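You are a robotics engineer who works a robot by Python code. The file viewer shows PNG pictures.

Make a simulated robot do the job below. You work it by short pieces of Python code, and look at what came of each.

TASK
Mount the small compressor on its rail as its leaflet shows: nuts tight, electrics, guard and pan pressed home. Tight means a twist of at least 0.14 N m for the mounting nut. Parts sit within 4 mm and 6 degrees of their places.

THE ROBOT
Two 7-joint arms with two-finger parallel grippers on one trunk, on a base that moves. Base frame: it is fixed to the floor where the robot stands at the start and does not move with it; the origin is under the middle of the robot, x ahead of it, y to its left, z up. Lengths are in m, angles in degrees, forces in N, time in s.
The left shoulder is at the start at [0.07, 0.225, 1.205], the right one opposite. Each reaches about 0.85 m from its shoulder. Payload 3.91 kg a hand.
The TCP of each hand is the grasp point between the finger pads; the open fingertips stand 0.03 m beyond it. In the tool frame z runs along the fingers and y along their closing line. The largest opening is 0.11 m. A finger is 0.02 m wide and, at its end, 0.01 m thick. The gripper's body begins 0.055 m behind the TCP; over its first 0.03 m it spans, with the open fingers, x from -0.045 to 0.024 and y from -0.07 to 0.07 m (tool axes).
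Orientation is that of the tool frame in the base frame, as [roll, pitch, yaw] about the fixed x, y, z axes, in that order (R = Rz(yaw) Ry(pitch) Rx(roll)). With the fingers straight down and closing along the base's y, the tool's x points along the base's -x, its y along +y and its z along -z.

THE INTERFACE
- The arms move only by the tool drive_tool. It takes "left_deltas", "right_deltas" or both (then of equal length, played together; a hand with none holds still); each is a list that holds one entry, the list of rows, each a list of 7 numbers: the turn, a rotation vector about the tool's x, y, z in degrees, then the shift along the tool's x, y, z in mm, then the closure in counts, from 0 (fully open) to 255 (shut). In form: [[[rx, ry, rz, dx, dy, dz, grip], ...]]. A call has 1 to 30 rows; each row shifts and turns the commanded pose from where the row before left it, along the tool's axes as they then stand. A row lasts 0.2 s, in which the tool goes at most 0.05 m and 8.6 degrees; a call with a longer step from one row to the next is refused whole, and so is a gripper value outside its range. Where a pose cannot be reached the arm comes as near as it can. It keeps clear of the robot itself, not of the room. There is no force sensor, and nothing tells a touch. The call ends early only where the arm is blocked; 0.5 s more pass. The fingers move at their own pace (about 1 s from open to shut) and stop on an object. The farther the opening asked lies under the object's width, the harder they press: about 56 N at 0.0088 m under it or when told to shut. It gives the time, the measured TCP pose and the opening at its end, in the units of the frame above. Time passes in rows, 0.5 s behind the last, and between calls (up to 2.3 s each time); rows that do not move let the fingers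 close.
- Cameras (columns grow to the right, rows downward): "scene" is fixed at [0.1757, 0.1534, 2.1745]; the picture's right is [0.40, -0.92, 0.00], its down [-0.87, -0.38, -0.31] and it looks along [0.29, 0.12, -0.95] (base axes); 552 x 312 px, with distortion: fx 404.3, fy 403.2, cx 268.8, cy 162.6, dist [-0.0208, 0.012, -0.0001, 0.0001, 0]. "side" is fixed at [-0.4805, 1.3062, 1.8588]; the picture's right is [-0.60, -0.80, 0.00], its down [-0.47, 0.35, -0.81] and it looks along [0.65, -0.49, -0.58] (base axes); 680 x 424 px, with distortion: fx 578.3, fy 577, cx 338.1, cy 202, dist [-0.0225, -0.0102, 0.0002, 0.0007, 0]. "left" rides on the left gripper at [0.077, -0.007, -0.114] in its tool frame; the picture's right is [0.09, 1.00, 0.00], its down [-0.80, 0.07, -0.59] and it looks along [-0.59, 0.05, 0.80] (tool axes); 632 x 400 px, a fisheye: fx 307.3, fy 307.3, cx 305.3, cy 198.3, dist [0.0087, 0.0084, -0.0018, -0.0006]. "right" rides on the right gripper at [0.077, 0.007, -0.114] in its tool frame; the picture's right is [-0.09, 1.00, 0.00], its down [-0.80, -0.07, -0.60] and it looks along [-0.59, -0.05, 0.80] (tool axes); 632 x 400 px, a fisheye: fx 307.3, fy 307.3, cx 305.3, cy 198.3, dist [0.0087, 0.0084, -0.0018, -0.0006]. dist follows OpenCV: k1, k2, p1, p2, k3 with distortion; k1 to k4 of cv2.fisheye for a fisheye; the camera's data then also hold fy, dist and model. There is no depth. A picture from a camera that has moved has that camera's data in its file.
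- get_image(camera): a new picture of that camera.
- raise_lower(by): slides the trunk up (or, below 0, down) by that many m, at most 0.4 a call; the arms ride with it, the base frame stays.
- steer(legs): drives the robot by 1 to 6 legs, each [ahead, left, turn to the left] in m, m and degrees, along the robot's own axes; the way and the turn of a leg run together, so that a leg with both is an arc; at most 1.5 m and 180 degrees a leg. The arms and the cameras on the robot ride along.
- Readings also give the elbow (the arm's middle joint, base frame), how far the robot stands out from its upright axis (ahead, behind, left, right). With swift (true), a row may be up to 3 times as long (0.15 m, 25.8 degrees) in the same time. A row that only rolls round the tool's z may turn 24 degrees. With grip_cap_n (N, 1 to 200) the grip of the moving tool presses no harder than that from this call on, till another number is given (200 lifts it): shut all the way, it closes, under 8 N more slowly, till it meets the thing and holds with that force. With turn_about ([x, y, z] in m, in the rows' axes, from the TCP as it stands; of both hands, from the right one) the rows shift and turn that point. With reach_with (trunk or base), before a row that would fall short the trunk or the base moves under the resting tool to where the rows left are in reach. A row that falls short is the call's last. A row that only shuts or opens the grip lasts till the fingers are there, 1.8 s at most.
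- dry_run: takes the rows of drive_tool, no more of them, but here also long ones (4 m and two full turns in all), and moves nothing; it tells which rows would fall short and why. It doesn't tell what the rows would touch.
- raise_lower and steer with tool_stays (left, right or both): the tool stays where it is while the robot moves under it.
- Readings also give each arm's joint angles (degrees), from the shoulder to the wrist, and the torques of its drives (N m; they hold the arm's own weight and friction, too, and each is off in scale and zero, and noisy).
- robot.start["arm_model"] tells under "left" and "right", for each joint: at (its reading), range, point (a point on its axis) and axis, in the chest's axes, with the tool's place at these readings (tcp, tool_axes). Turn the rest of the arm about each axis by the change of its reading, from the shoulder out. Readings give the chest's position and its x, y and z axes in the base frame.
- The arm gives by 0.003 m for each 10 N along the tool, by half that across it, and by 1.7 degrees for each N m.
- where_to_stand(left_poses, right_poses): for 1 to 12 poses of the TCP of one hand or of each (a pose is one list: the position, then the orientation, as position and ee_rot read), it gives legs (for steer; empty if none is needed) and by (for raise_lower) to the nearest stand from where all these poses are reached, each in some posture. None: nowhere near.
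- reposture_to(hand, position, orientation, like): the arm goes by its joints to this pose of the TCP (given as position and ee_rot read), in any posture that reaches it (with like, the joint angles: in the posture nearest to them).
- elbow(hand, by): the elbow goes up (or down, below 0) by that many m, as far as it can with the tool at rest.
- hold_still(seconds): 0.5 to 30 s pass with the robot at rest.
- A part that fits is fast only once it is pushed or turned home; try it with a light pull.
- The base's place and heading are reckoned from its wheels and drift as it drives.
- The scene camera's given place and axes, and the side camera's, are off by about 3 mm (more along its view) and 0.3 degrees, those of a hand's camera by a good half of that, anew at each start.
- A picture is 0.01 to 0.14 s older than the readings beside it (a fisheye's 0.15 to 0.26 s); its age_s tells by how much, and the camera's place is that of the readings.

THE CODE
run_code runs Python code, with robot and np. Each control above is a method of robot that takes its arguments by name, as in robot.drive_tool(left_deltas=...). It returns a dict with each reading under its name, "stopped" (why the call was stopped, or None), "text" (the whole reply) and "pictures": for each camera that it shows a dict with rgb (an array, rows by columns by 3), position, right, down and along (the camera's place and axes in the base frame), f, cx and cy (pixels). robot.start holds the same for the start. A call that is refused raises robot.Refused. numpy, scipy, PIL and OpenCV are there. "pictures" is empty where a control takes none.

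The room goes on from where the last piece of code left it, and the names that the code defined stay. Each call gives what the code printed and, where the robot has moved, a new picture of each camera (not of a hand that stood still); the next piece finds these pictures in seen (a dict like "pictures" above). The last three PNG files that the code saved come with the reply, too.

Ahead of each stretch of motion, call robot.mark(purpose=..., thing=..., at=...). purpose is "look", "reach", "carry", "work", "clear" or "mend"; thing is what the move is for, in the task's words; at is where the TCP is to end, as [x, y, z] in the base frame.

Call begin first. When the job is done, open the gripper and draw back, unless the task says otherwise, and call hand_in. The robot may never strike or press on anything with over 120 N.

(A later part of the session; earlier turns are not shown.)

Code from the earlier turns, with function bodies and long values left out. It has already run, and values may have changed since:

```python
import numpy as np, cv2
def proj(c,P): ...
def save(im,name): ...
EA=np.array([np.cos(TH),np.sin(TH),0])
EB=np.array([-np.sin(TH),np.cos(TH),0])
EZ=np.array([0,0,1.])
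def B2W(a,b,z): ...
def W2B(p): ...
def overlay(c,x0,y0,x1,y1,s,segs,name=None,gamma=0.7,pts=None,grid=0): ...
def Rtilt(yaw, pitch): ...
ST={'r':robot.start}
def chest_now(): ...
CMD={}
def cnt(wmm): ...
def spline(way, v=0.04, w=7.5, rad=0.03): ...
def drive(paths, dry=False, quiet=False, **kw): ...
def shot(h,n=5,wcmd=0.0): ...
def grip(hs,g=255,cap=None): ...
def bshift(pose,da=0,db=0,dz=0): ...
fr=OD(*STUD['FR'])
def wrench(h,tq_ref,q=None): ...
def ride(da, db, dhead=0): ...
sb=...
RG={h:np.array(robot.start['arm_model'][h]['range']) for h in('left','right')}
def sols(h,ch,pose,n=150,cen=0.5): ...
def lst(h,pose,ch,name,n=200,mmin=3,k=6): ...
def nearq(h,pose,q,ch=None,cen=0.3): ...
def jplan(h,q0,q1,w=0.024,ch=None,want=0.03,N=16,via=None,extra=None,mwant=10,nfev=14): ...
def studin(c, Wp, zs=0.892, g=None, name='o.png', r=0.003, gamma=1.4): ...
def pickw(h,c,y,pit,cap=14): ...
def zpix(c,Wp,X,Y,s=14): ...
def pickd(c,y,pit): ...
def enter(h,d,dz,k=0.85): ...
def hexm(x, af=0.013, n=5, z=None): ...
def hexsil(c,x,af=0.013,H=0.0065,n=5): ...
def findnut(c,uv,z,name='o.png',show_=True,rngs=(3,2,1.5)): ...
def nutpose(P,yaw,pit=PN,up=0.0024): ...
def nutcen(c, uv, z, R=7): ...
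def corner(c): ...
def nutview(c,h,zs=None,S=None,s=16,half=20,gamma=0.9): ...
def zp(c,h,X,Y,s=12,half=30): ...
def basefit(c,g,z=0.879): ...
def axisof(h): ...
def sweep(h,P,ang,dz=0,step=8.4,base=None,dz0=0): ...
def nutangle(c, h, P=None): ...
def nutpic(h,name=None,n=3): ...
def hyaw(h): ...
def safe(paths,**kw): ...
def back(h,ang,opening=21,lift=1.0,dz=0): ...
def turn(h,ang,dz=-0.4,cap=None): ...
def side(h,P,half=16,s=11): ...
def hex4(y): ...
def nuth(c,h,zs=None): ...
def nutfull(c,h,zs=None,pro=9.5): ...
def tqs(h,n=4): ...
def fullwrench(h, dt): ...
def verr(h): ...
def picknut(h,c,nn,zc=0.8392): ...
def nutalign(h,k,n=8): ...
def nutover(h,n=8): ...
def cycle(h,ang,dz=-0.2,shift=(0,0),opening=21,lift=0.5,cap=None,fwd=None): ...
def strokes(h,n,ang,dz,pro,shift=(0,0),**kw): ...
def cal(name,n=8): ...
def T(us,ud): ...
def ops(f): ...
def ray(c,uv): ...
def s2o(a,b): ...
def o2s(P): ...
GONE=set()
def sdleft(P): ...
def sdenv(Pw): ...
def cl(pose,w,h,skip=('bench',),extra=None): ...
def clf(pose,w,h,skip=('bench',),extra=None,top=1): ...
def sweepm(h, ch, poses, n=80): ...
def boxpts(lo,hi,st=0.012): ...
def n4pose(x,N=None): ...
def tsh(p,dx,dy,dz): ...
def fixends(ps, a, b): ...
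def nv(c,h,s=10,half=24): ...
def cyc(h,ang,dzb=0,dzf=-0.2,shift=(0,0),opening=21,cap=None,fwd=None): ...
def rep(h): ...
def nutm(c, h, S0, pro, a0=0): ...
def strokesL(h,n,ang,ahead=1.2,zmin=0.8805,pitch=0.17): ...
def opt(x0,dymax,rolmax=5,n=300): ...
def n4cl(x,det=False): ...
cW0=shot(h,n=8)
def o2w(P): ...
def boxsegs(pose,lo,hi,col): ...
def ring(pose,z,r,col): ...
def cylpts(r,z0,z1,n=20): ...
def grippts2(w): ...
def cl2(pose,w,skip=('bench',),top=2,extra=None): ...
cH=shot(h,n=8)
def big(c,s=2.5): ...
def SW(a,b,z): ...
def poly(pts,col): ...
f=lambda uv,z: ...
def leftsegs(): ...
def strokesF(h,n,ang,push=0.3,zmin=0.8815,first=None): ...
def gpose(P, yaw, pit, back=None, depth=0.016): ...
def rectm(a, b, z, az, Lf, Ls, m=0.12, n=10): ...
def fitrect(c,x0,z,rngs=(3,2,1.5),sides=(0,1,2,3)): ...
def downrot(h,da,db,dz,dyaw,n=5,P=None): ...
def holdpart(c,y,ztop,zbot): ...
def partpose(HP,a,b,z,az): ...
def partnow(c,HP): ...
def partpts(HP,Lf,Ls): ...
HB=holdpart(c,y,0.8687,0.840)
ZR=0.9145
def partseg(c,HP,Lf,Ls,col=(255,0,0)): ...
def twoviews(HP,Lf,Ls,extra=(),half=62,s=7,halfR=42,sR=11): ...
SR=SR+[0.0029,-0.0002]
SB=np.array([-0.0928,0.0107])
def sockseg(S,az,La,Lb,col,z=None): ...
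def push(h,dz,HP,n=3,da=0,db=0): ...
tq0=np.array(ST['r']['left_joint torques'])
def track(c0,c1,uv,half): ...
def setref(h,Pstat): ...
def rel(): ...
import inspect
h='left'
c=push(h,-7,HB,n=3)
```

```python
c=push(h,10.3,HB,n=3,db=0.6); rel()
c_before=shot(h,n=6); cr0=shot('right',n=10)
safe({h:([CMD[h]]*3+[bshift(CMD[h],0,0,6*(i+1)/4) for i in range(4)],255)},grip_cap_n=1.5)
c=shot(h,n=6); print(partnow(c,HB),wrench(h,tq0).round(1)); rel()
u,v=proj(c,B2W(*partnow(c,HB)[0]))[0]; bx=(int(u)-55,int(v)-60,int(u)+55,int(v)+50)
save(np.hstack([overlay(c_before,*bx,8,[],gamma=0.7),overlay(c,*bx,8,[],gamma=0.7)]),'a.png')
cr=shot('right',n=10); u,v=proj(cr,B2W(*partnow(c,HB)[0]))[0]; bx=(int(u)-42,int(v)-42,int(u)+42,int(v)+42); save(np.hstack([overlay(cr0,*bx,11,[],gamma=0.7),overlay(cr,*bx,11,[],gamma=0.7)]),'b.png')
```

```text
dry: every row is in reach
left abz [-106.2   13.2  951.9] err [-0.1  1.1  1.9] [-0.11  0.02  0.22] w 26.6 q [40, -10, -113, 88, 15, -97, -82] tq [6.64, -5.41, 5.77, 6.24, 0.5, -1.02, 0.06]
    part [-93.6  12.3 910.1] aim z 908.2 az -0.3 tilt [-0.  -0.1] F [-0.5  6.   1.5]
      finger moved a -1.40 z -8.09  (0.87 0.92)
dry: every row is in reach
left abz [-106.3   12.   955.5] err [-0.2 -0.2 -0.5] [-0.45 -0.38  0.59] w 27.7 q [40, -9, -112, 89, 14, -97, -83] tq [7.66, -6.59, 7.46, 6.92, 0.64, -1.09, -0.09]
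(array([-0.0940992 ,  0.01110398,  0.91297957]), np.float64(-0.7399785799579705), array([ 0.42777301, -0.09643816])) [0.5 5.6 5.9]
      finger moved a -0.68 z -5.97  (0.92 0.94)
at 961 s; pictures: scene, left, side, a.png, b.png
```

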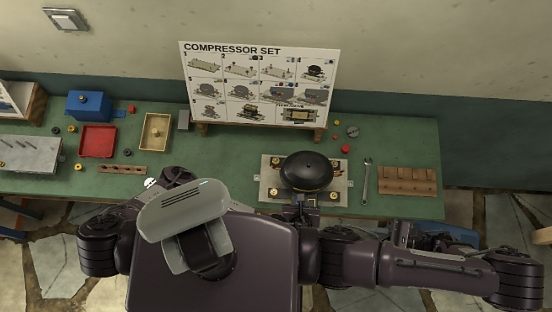

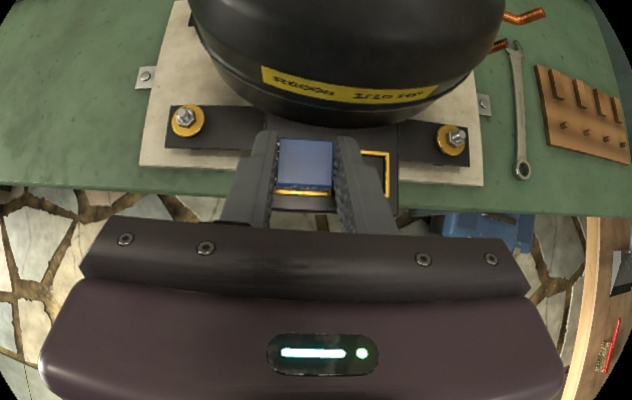

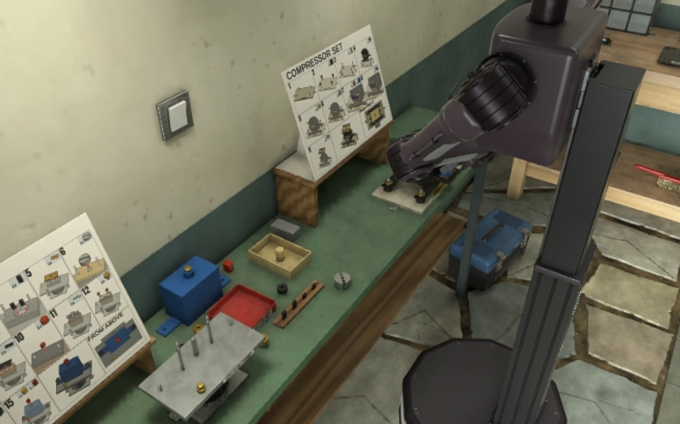

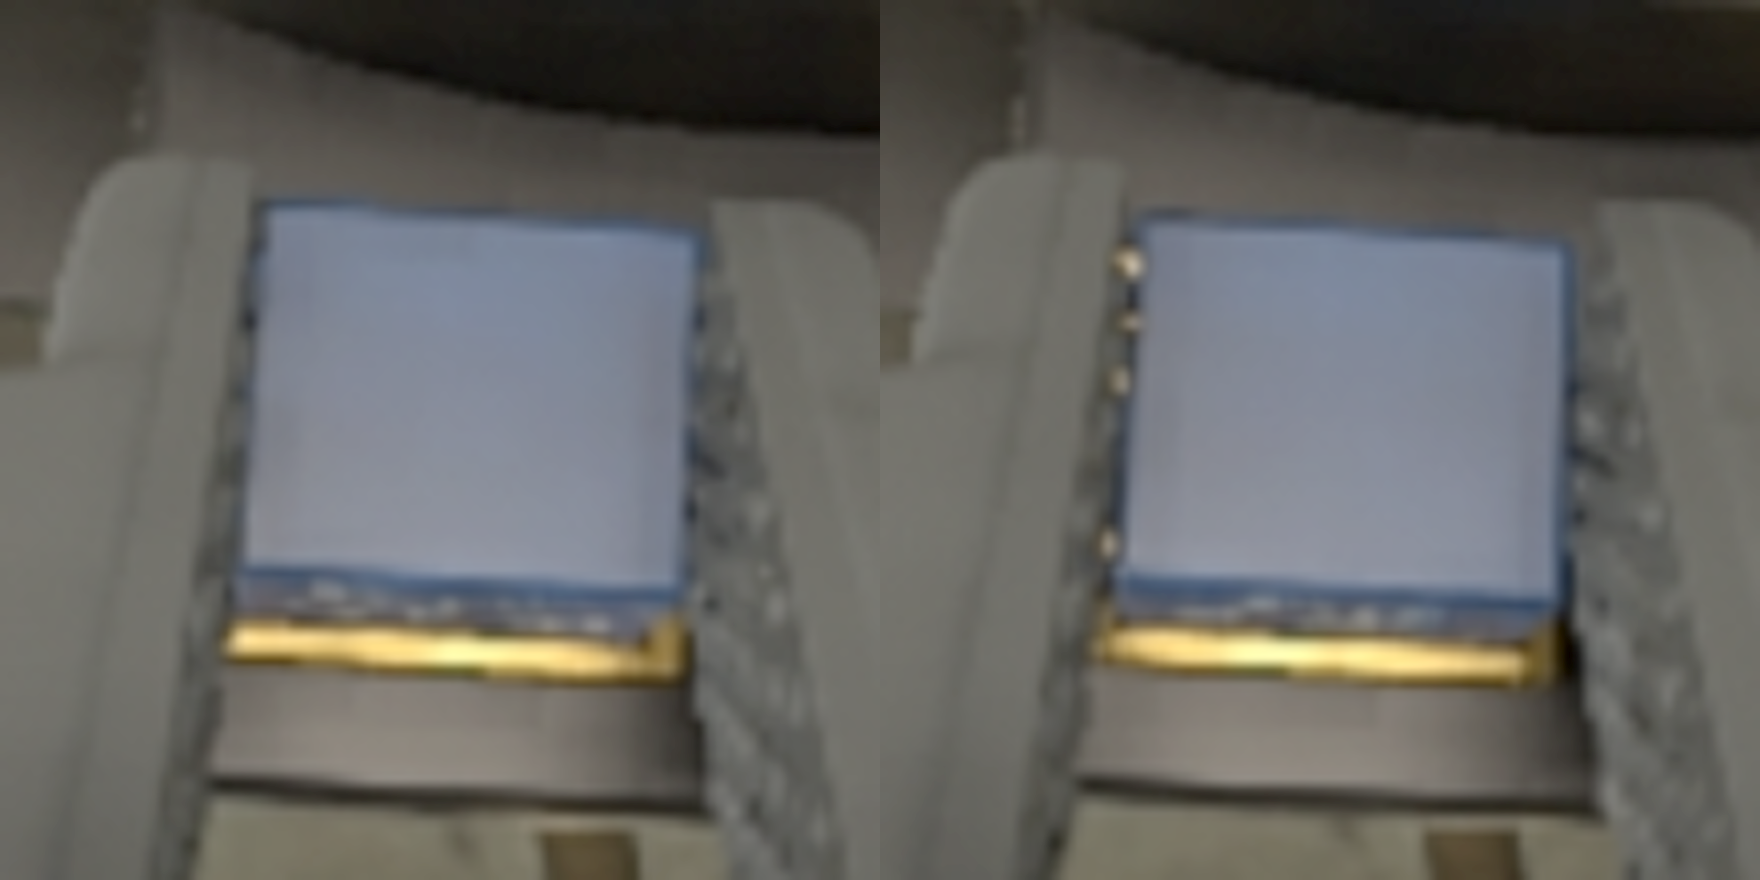

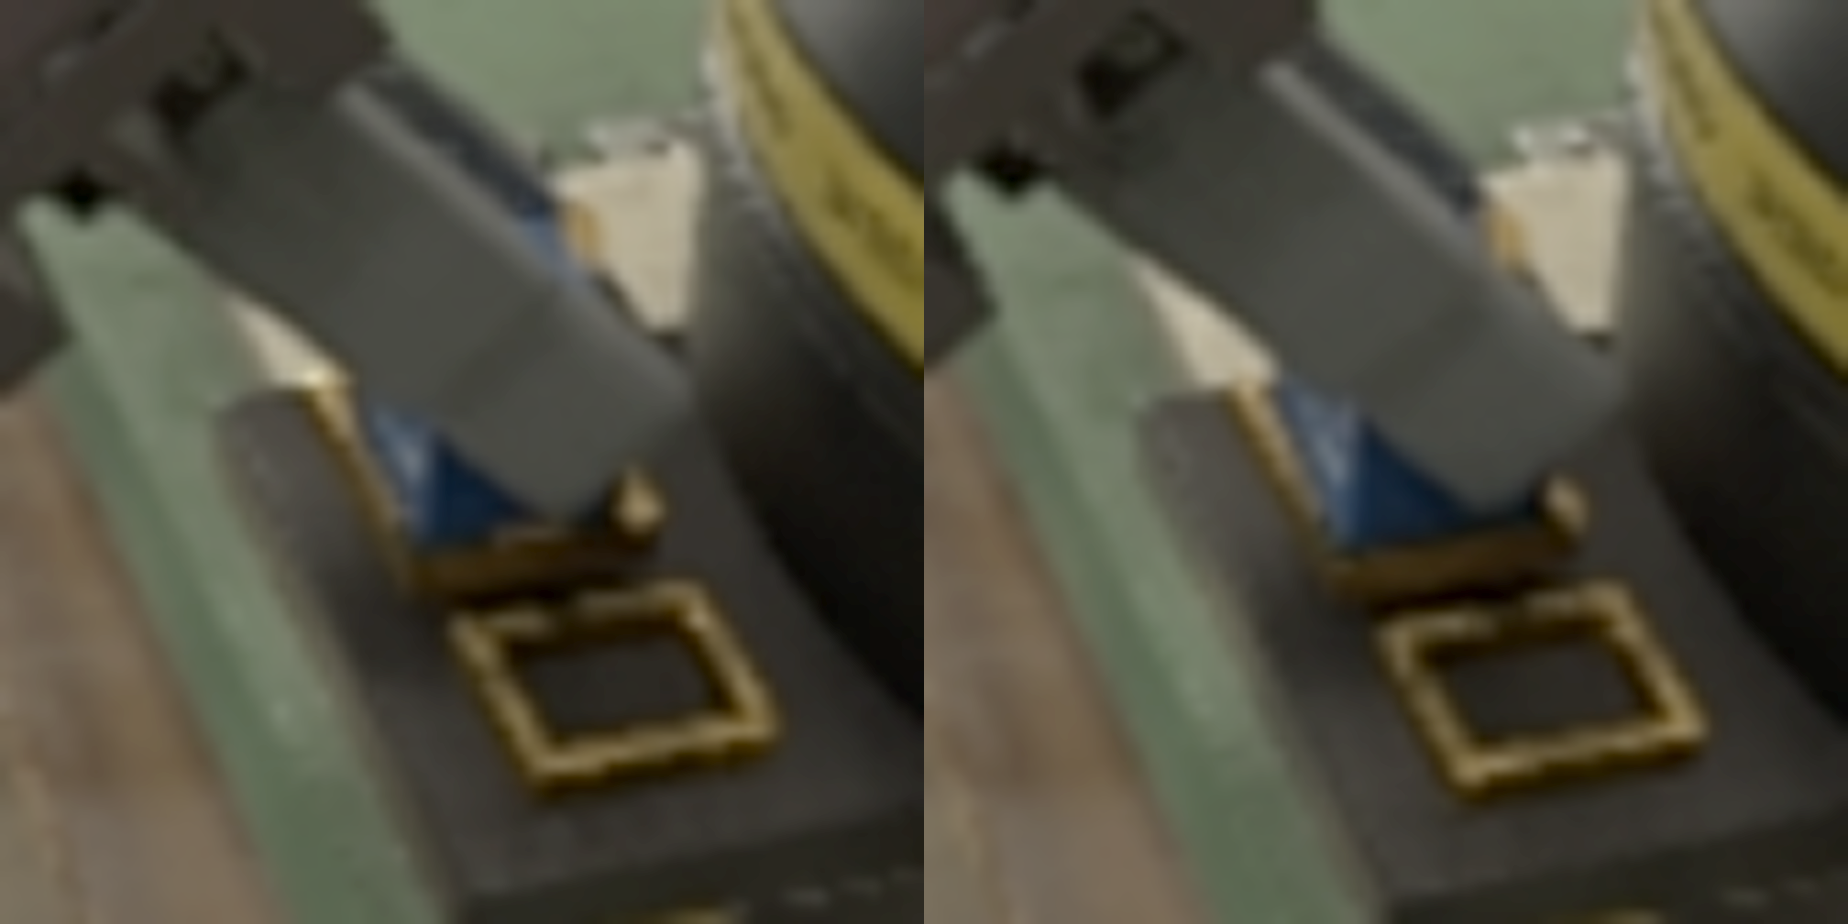

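```python
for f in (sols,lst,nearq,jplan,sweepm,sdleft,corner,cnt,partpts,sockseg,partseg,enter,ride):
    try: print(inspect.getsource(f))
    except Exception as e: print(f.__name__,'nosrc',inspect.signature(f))
print(SB,SR,ZR,GONE,chest_now()[0],W2B(chest_now()[0]))
```

```text
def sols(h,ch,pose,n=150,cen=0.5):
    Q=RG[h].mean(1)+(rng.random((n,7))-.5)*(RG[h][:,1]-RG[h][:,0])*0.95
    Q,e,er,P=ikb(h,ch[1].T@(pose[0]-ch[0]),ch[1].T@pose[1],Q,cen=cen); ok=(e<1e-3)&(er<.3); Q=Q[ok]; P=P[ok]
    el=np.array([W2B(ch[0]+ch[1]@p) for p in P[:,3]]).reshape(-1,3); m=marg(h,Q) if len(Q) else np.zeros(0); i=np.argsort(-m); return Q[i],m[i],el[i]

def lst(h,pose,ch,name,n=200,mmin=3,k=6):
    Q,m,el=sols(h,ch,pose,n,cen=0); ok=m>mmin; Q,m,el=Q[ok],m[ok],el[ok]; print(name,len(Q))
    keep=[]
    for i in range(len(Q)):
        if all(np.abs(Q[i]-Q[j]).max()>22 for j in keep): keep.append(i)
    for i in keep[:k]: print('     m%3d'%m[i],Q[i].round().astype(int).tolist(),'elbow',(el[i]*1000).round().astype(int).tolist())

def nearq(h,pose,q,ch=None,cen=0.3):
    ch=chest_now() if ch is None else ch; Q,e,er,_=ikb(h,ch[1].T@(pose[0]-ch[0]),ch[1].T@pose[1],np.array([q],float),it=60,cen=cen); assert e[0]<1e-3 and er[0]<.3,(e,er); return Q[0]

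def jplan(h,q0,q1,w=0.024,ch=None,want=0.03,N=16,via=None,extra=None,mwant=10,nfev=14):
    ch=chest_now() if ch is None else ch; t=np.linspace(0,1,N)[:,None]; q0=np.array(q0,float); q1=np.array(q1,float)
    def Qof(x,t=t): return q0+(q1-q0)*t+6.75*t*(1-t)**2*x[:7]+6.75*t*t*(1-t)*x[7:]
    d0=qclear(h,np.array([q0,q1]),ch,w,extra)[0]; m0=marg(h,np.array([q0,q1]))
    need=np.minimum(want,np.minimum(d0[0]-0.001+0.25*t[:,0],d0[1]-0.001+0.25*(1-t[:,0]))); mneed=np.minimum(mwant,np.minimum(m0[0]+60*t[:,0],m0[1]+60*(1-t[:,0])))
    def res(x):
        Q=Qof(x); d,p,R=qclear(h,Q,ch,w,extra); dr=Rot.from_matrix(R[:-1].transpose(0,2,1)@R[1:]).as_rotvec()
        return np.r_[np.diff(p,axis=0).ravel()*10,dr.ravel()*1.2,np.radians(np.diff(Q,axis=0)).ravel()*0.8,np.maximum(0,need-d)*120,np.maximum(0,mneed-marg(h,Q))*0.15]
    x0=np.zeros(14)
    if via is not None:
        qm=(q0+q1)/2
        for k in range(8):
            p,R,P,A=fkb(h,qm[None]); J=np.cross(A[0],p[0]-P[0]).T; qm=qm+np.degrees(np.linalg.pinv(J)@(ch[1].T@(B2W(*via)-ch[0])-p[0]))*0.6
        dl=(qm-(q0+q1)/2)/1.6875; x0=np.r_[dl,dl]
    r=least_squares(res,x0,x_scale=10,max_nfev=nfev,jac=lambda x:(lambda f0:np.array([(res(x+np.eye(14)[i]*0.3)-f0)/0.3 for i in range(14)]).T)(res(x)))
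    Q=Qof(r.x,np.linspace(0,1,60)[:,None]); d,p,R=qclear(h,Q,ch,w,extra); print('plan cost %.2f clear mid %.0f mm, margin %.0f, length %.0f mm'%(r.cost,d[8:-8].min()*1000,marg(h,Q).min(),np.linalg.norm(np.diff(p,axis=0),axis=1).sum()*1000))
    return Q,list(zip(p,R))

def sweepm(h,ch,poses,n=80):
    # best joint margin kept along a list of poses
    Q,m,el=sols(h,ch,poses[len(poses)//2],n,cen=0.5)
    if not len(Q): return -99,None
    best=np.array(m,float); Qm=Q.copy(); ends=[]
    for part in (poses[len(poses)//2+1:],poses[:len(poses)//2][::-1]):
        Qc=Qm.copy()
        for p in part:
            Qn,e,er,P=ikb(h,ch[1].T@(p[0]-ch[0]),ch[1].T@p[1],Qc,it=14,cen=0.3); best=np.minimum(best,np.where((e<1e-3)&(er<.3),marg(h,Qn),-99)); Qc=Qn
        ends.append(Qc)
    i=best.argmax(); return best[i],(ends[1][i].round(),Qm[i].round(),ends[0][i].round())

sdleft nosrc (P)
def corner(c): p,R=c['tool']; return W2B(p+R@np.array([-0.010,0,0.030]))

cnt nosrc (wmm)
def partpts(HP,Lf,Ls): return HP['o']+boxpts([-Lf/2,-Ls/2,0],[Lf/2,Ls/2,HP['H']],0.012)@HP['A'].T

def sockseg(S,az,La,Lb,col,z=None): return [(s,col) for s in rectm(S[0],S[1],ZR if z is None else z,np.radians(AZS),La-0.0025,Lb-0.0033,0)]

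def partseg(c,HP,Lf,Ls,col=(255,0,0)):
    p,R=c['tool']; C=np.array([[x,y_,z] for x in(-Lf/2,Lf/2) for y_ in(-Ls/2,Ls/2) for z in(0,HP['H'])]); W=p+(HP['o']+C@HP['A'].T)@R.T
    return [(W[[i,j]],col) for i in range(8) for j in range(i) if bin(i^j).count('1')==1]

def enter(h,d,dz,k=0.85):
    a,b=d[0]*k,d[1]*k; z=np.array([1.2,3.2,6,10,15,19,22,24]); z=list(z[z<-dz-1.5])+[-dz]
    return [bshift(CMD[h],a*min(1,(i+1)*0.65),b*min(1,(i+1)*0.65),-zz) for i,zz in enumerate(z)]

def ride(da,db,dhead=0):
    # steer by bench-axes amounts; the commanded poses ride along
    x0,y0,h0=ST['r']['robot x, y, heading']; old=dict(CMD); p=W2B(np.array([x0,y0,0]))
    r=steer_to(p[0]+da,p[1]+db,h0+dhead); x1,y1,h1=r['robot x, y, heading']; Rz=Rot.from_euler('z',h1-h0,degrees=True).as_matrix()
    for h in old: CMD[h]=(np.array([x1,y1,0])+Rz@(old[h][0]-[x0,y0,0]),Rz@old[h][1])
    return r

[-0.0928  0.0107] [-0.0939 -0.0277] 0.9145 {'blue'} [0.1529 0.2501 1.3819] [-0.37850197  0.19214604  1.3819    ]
at 961 s; pictures: none, as the robot has not moved
```

```python
ch=chest_now(); RD=np.array([0.236,0.619,0.867])
for pit in (-25,-30,-35,-42):
    g=gpose(RD,180,pit,back=0.001); pl=gpose([SR[0],SR[1],0.9095+0.027],180,pit,back=0.001)
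    m1=sols(h,ch,g,150)[1]; m2=sols(h,ch,pl,150)
    print(pit,'pick',cl2(g,0.028,skip=('bench','red'),top=3),m1[:1].round(),'place',cl2(pl,0.022,top=3),m2[1][:1].round(),m2[0][:1].round())
print(ST['r']['left_joint angles'],RG['left'])
cs=cal('scene'); u,v=proj(cs,SW(223,632,860))[0]; save(overlay(cs,int(u)-70,int(v)-40,int(u)+70,int(v)+60,9,[],gamma=0.8),'a.png')
```

```text
-25 pick [(-0.5, 'red0', 'tip'), (0.4, 'wall', 'cam'), (8.0, 'tabs', 'tip')] [21.] place [(5.0, 'shelf', 'tip'), (11.6, 'shell', 'tip'), (55.4, 'straps', 'tip')] [11.] [[ 25. -12. -89.  81.   4. -93. -94.]]
-30 pick [(-0.4, 'red0', 'tip'), (8.0, 'tabs', 'tip'), (15.6, 'wall', 'cam')] [23.] place [(5.0, 'shelf', 'tip'), (12.3, 'shell', 'tip'), (55.4, 'straps', 'tip')] [10.] [[ 29. -13. -94.  81.  -0. -93. -86.]]
-35 pick [(-0.5, 'red0', 'tip'), (8.0, 'tabs', 'tip'), (27.1, 'bluebox', 'body')] [25.] place [(5.0, 'shelf', 'tip'), (13.1, 'shell', 'tip'), (55.4, 'straps', 'tip')] [9.] [[  33.  -14. -100.   80.    1.  -94.  -80.]]
-42 pick [(-0.5, 'red0', 'tip'), (8.0, 'tabs', 'tip'), (27.0, 'pan0', 'finger')] [26.] place [(5.0, 'shelf', 'tip'), (14.5, 'shell', 'tip'), (55.4, 'straps', 'tip')] [7.] [[  37.  -16. -107.   79.   -2.  -95.  -71.]]
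[40.5, -9.0, -112.4, 89.1, 14.4, -96.8, -83.0] [[ -66.  170.]
 [ -23.  147.]
 [-147.  147.]
 [   2.  144.]
 [ -84.   84.]
 [-115.  115.]
 [-172.  172.]]
at 961 s; pictures: a.png
```

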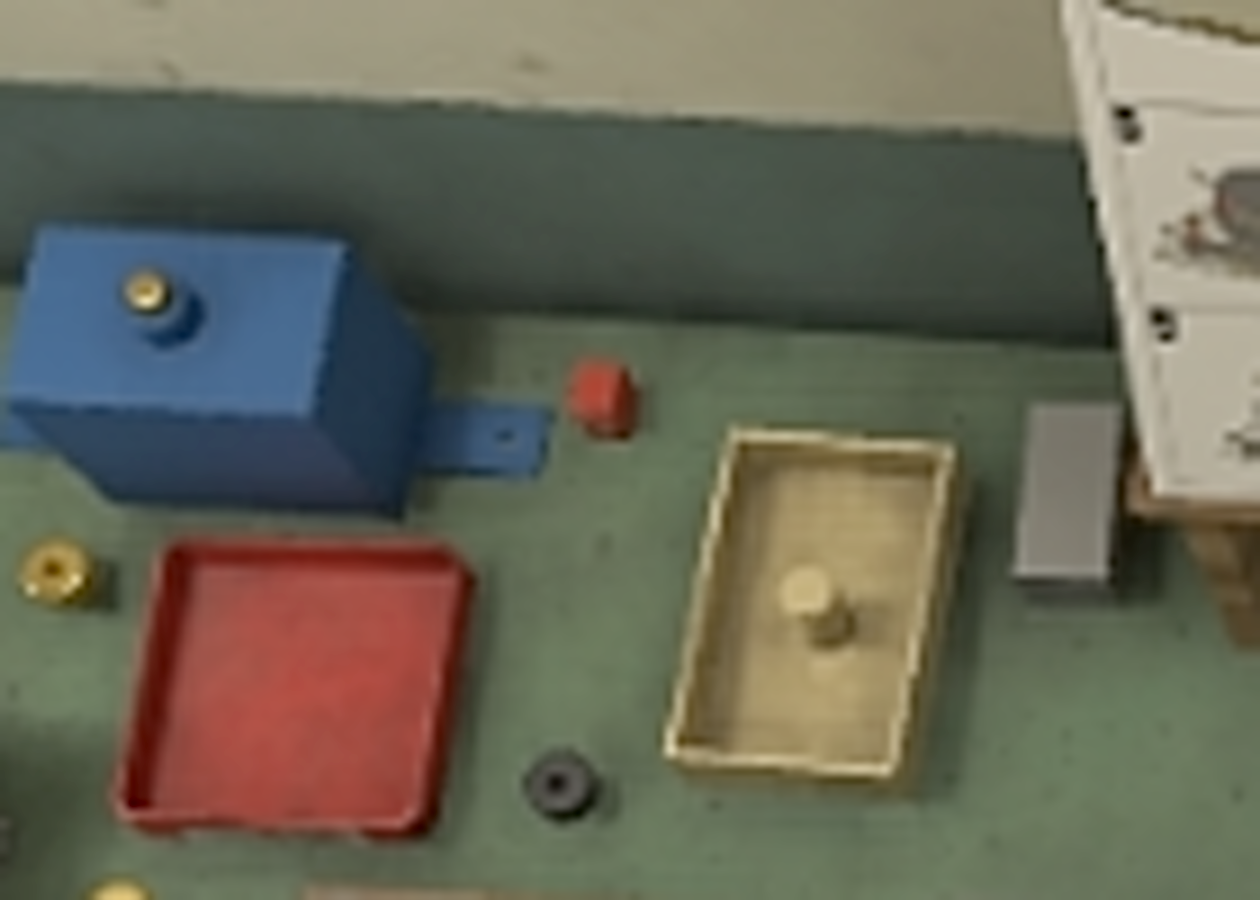

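```python
PE=-35
robot.mark(purpose='clear',thing='blue relay',at=bshift(CMD[h],-20,0,25)[0].round(4).tolist())
hov=gpose([RD[0],RD[1],RD[2]+0.036],180,PE,back=0.002)
W0=CMD[h]; W1=bshift(W0,-18,0,24)
way=[W0,W1,(B2W(-0.135,0.14,1.0),Rtilt(180,-40)),(B2W(0.05,0.54,0.995),Rtilt(180,-36)),bshift(hov,-25,-4,25),hov]
ps=spline(way,v=0.042,rad=0.06); print(len(ps))
for p in ps[::2]: print((W2B(p[0])*1000).round(),cl2(p,0.034,top=2))
print(drive({h:(ps,cnt(34))},dry=True,quiet=True)['text'])
```

```text
23
[-110.   13.  961.] [(16.7, 'shelf', 'tip'), (17.0, 'shell', 'tip')]
[-125.   47.  983.] [(36.9, 'shell', 'tip'), (38.5, 'shelf', 'tip')]
[-130.  123.  996.] [(76.7, 'shell', 'tip'), (85.8, 'shelf', 'tip')]
[-108.  198.  999.] [(102.3, 'tubes', 'tip'), (111.3, 'studs', 'tip')]
[-74. 272. 998.] [(145.5, 'tubes', 'tip'), (155.8, 'plate', 'tip')]
[-40. 345. 997.] [(137.8, 'stand', 'tip'), (147.4, 'leaflet', 'tip')]
[ -6. 419. 997.] [(105.2, 'stand', 'tip'), (112.9, 'knobs', 'tip')]
[ 28. 492. 996.] [(99.5, 'pan0', 'tip'), (101.2, 'vanes', 'tip')]
[ 75. 549. 985.] [(82.3, 'pan0', 'tip'), (97.8, 'knobs', 'tip')]
[143. 586. 963.] [(59.3, 'pan0', 'tip'), (82.1, 'tray', 'tip')]
[204. 613. 933.] [(38.4, 'pan0', 'tip'), (38.7, 'red0', 'tip')]
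[225. 619. 917.] [(21.2, 'red0', 'tip'), (28.2, 'wall', 'tip')]
dry: every row is in reach
every row is in reach
at 961 s; pictures: scene, side
```

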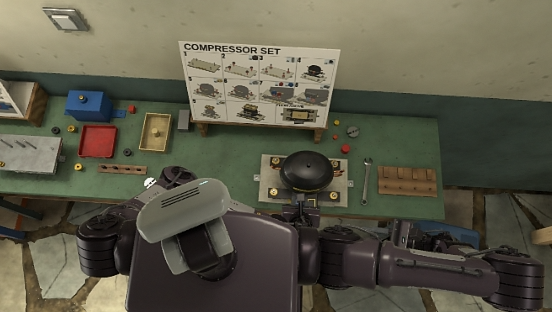

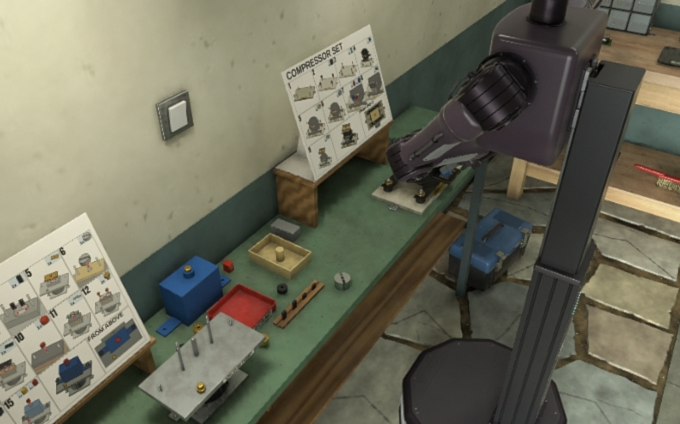

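```python
grip([h],cnt(35),cap=200)
W0=CMD[h]; W1=bshift(W0,-22,0,36)
way=[W0,W1,(B2W(-0.135,0.14,1.005),Rtilt(180,-40)),(B2W(0.05,0.54,0.995),Rtilt(180,-36)),bshift(hov,-25,-4,25),hov]
ps=spline(way,v=0.042,rad=0.025); print(len(ps))
for p in ps[:5]: print((W2B(p[0])*1000).round(),cl2(p,0.034,top=2))
assert all(abs(W2B(p[0])[1]-W2B(W0[0])[1])<0.002 or W2B(p[0])[2]>0.975 for p in ps[:6])
robot.mark(purpose='reach',thing='red overload',at=hov[0].round(4).tolist())
safe({h:(ps,cnt(34))})
c=shot(h,n=8); cR0=c; u,v=proj(c,B2W(*RD))[0]
save(overlay(c,int(u)-50,int(v)-50,int(u)+50,int(v)+50,9,[(s,(0,255,255)) for s in rectm(RD[0],RD[1],RD[2],0,0.022,0.0165,0)],gamma=0.8),'a.png')
cr=shot('right',n=10); u,v=proj(cr,B2W(SB[0],SB[1],0.92))[0]; save(overlay(cr,int(u)-50,int(v)-42,int(u)+50,int(v)+50,10,[],gamma=0.7),'b.png')
```

```text
left abz [-106.    12.3  955. ] err [ 0.1  0.2 -1. ] [0.02 0.02 0.29] w 34.6 q [41, -9, -113, 89, 15, -98, -83] tq [7.22, -6.94, 6.28, 6.64, 0.63, -0.23, 0.02]
21
[-115.   12.  971.] [(22.9, 'shell', 'tip'), (26.4, 'shelf', 'tip')]
[-129.   30.  993.] [(39.1, 'shell', 'tip'), (49.7, 'shelf', 'tip')]
[-131.   70.  998.] [(51.4, 'shell', 'tip'), (56.6, 'shelf', 'tip')]
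[-133.  112. 1002.] [(73.9, 'shell', 'tip'), (82.1, 'shelf', 'tip')]
[-129.  151. 1005.] [(97.0, 'shell', 'tip'), (101.6, 'tubes', 'tip')]
dry: every row is in reach
left abz [228.3 617.9 916.5] err [ 3.3 -1.1 -0.8] [-0.38  0.1   0.54] w 34.6 q [62, 58, -98, 69, -20, -9, -82] tq [13.3, 5.03, 7.58, 0.37, 1.2, -0.28, -0.02]
at 967 s; pictures: scene, left, side, a.png, b.png
```

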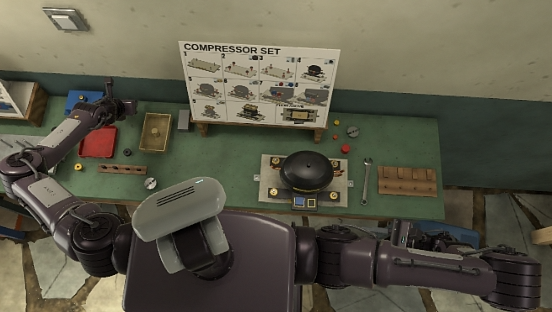

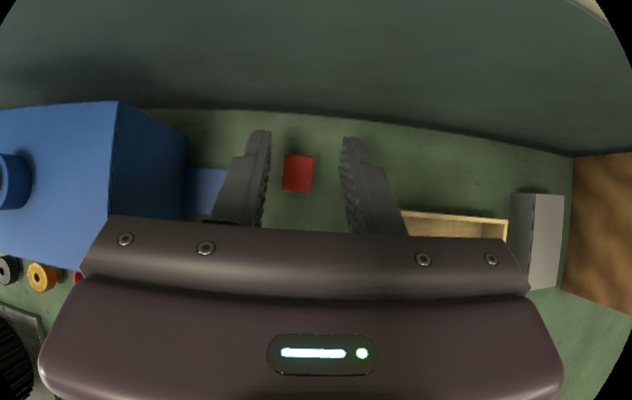

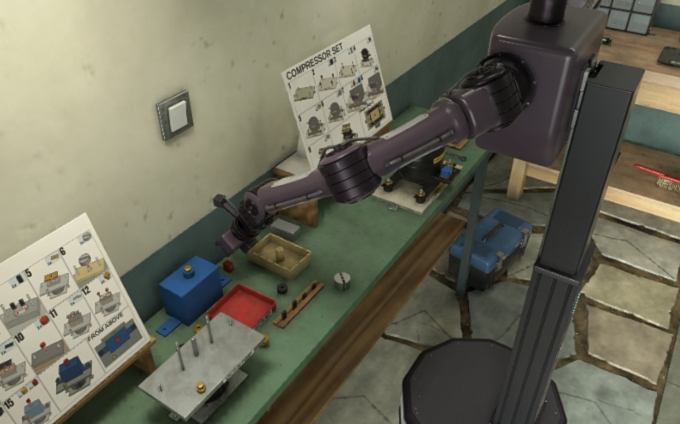

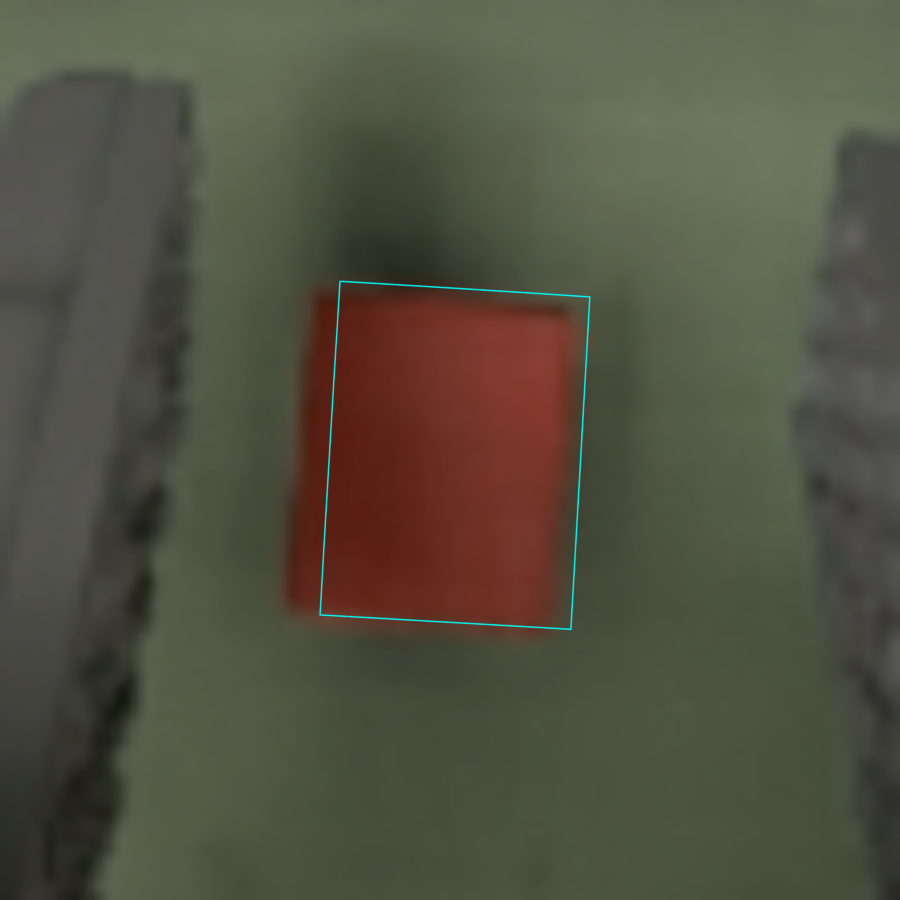

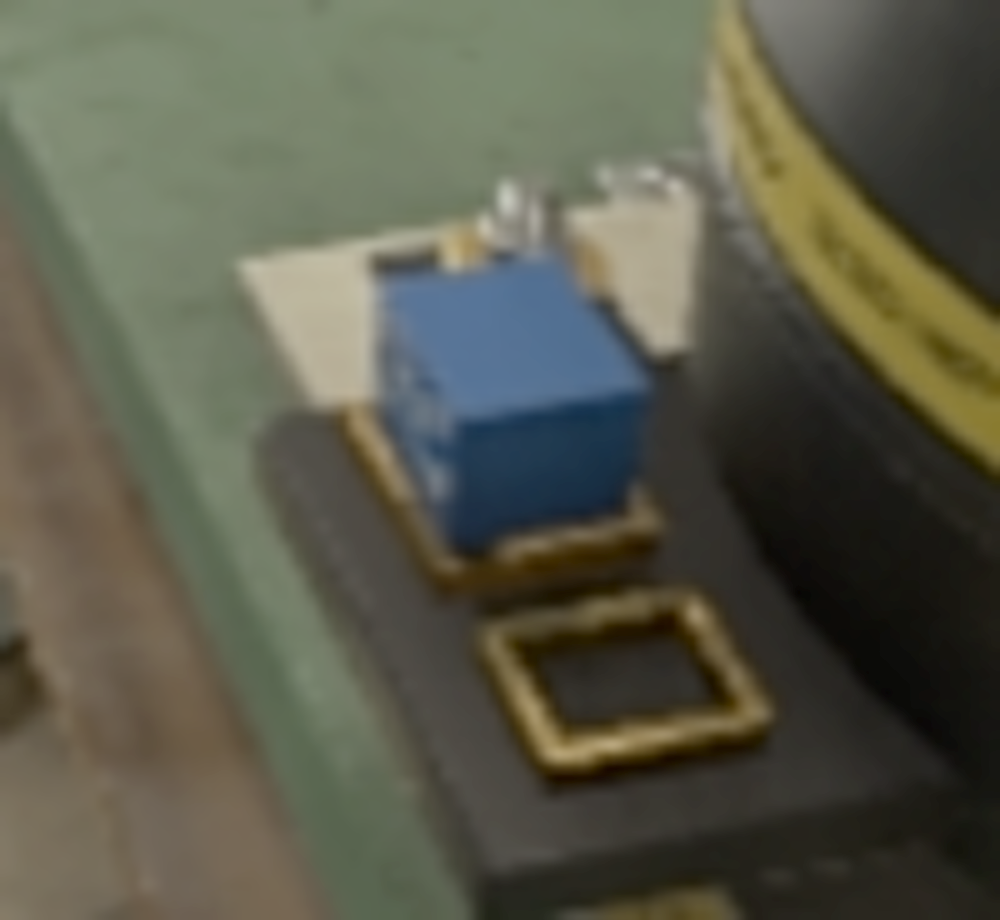

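```python
y=fitrect(c,[0.2355,0.6205,0,0.022,0.017],0.867)
print(W2B(c['position']))
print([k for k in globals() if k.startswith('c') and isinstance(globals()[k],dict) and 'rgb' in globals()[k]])
u,v=proj(cW0,B2W(y[0],y[1],0.855))[0]; print(u,v,W2B(cW0['position']))
sg=[(s,(0,255,255)) for z in(0.867,0.8395) for s in rectm(y[0],y[1],z,np.radians(y[2]),y[3],y[4],0)]
save(np.hstack([overlay(cW0,int(u)-30,int(v)-30,int(u)+30,int(v)+30,14,[],gamma=0.8),overlay(cW0,int(u)-30,int(v)-30,int(u)+30,int(v)+30,14,sg,gamma=0.8)]),'a.png')
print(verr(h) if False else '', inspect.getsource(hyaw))
```

```text
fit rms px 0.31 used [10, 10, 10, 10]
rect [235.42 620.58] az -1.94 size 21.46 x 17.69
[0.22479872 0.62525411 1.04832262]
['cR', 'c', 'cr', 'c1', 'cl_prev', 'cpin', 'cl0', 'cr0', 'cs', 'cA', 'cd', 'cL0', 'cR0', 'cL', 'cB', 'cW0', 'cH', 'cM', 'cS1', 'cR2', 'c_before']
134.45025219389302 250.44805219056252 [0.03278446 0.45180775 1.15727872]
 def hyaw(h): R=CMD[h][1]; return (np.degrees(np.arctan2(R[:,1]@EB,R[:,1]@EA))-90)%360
at 967 s; pictures: a.png
```

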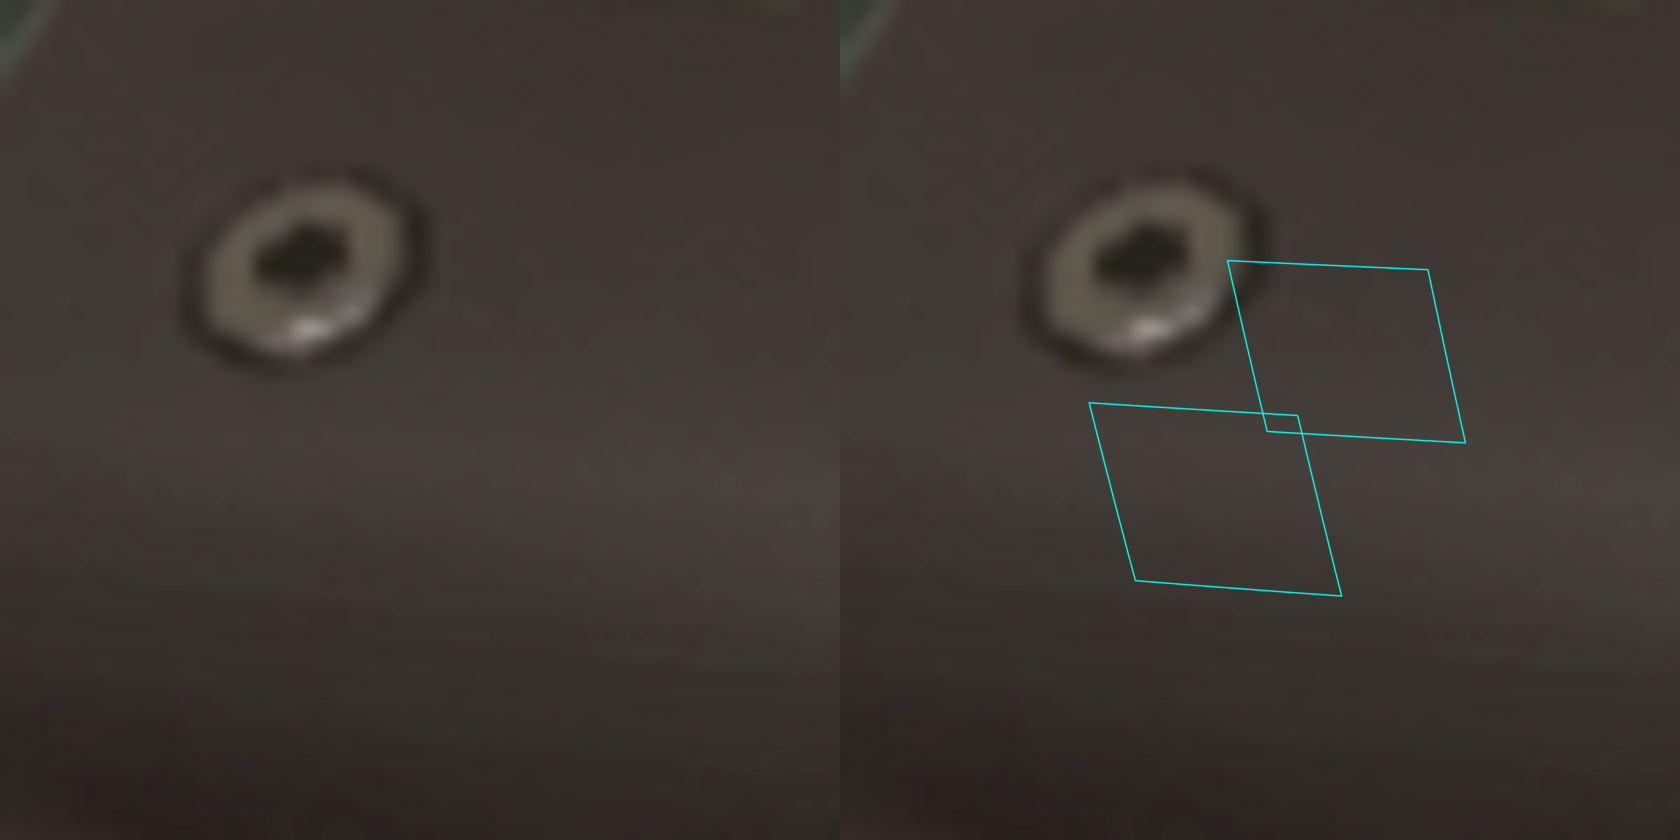

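```python
def boxseg(a,b,z0,z1,az,Lf,Ls,col=(0,255,255),fr=B2W):
    f=np.cos(np.radians(az))*EA+np.sin(np.radians(az))*EB; s=np.cross(EZ,f); C=np.array([fr(a,b,z)+f*x+s*y_ for x in(-Lf/2,Lf/2) for y_ in(-Ls/2,Ls/2) for z in(z0,z1)])
    return [(C[[i,j]],col) for i in range(8) for j in range(i) if bin(i^j).count('1')==1]
ims=[]
for nm in ('cH','cB','cM','cS1','cA','cL','cd'):
    cc=globals()[nm]
    try:
        u,v=proj(cc,B2W(y[0],y[1],0.855))[0]; print(nm,round(u),round(v),(W2B(cc['position'])*1000).round())
    except Exception as e: print(nm,e)
cs=cal('side'); sa,sb=o2s(y[0],y[1]); fr=lambda a,b,z:SW(a*1000,b*1000,z*1000)
u,v=proj(cs,fr(sa,sb,0.855))[0]; bx=(int(u)-20,int(v)-20,int(u)+20,int(v)+20)
save(np.hstack([overlay(cs,*bx,20,[],gamma=0.8),overlay(cs,*bx,20,boxseg(sa,sb,0.8395,0.867,y[2],y[3],y[4],fr=fr),gamma=0.8)]),'a.png')
```

```text
cH 521 271 [ 146.  871. 1127.]
cB 99 661 [  64.  166. 1024.]
cM 564 328 [ 181.  890. 1051.]
cS1 -105 300 [ -66.  120. 1041.]
cA 161 564 [  62.  109. 1034.]
cL 171 -77 [-101.  509. 1118.]
cd 227 261 [-615. 1399. 1858.]
Traceback (most recent call last):
  File "code323", line 10, in <module>
    cs=cal('side'); sa,sb=o2s(y[0],y[1]); fr=lambda a,b,z:SW(a*1000,b*1000,z*1000)
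                          ~~~^^^^^^^^^^^
TypeError: o2s() takes 1 positional argument but 2 were given
at 967 s; pictures: none, as the robot has not moved
```

```python
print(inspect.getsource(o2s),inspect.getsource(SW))
cs=cal('side'); sa,sb=o2s(np.array([y[0],y[1],0.85]))[:2]; print(sa,sb); fr=lambda a,b,z:SW(a*1000,b*1000,z*1000)
u,v=proj(cs,fr(sa,sb,0.855))[0]; bx=(int(u)-20,int(v)-20,int(u)+20,int(v)+20)
save(np.hstack([overlay(cs,*bx,20,[],gamma=0.8),overlay(cs,*bx,20,boxseg(sa,sb,0.8395,0.867,y[2],y[3],y[4],fr=fr),gamma=0.8)]),'a.png')
u,v=proj(cH,B2W(y[0],y[1],0.855))[0]; bx=(int(u)-30,int(v)-30,int(u)+30,int(v)+30)
save(np.hstack([overlay(cH,*bx,14,[],gamma=0.8),overlay(cH,*bx,14,boxseg(y[0],y[1],0.8395,0.867,y[2],y[3],y[4]),gamma=0.8)]),'b.png')
```

```text
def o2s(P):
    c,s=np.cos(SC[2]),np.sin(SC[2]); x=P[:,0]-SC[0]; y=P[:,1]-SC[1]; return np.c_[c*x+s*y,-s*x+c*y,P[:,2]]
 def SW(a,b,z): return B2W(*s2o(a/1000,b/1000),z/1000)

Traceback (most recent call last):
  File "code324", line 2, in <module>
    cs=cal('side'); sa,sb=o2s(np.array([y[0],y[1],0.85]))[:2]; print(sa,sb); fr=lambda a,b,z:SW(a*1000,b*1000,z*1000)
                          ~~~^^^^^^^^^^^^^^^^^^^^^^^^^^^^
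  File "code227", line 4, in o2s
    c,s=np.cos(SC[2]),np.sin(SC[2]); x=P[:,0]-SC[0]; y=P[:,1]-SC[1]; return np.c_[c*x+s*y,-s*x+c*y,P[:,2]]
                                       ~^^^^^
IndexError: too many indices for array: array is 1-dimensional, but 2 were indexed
at 967 s; pictures: none, as the robot has not moved
```

```python
cs=cal('side'); sa,sb=o2s(np.array([[y[0],y[1],0.85]]))[0,:2]; print(sa,sb); fr=lambda a,b,z:SW(a*1000,b*1000,z*1000)
u,v=proj(cs,fr(sa,sb,0.855))[0]; bx=(int(u)-20,int(v)-20,int(u)+20,int(v)+20)
save(np.hstack([overlay(cs,*bx,20,[],gamma=0.8),overlay(cs,*bx,20,boxseg(sa,sb,0.8395,0.867,y[2],y[3],y[4],fr=fr),gamma=0.8)]),'a.png')
u,v=proj(cH,B2W(y[0],y[1],0.855))[0]; bx=(int(u)-30,int(v)-30,int(u)+30,int(v)+30)
save(np.hstack([overlay(cH,*bx,14,[],gamma=0.8),overlay(cH,*bx,14,boxseg(y[0],y[1],0.8395,0.867,y[2],y[3],y[4]),gamma=0.8)]),'b.png')
```

```text
0.22251136079925782 0.6340421064285292
at 967 s; pictures: a.png, b.png
```

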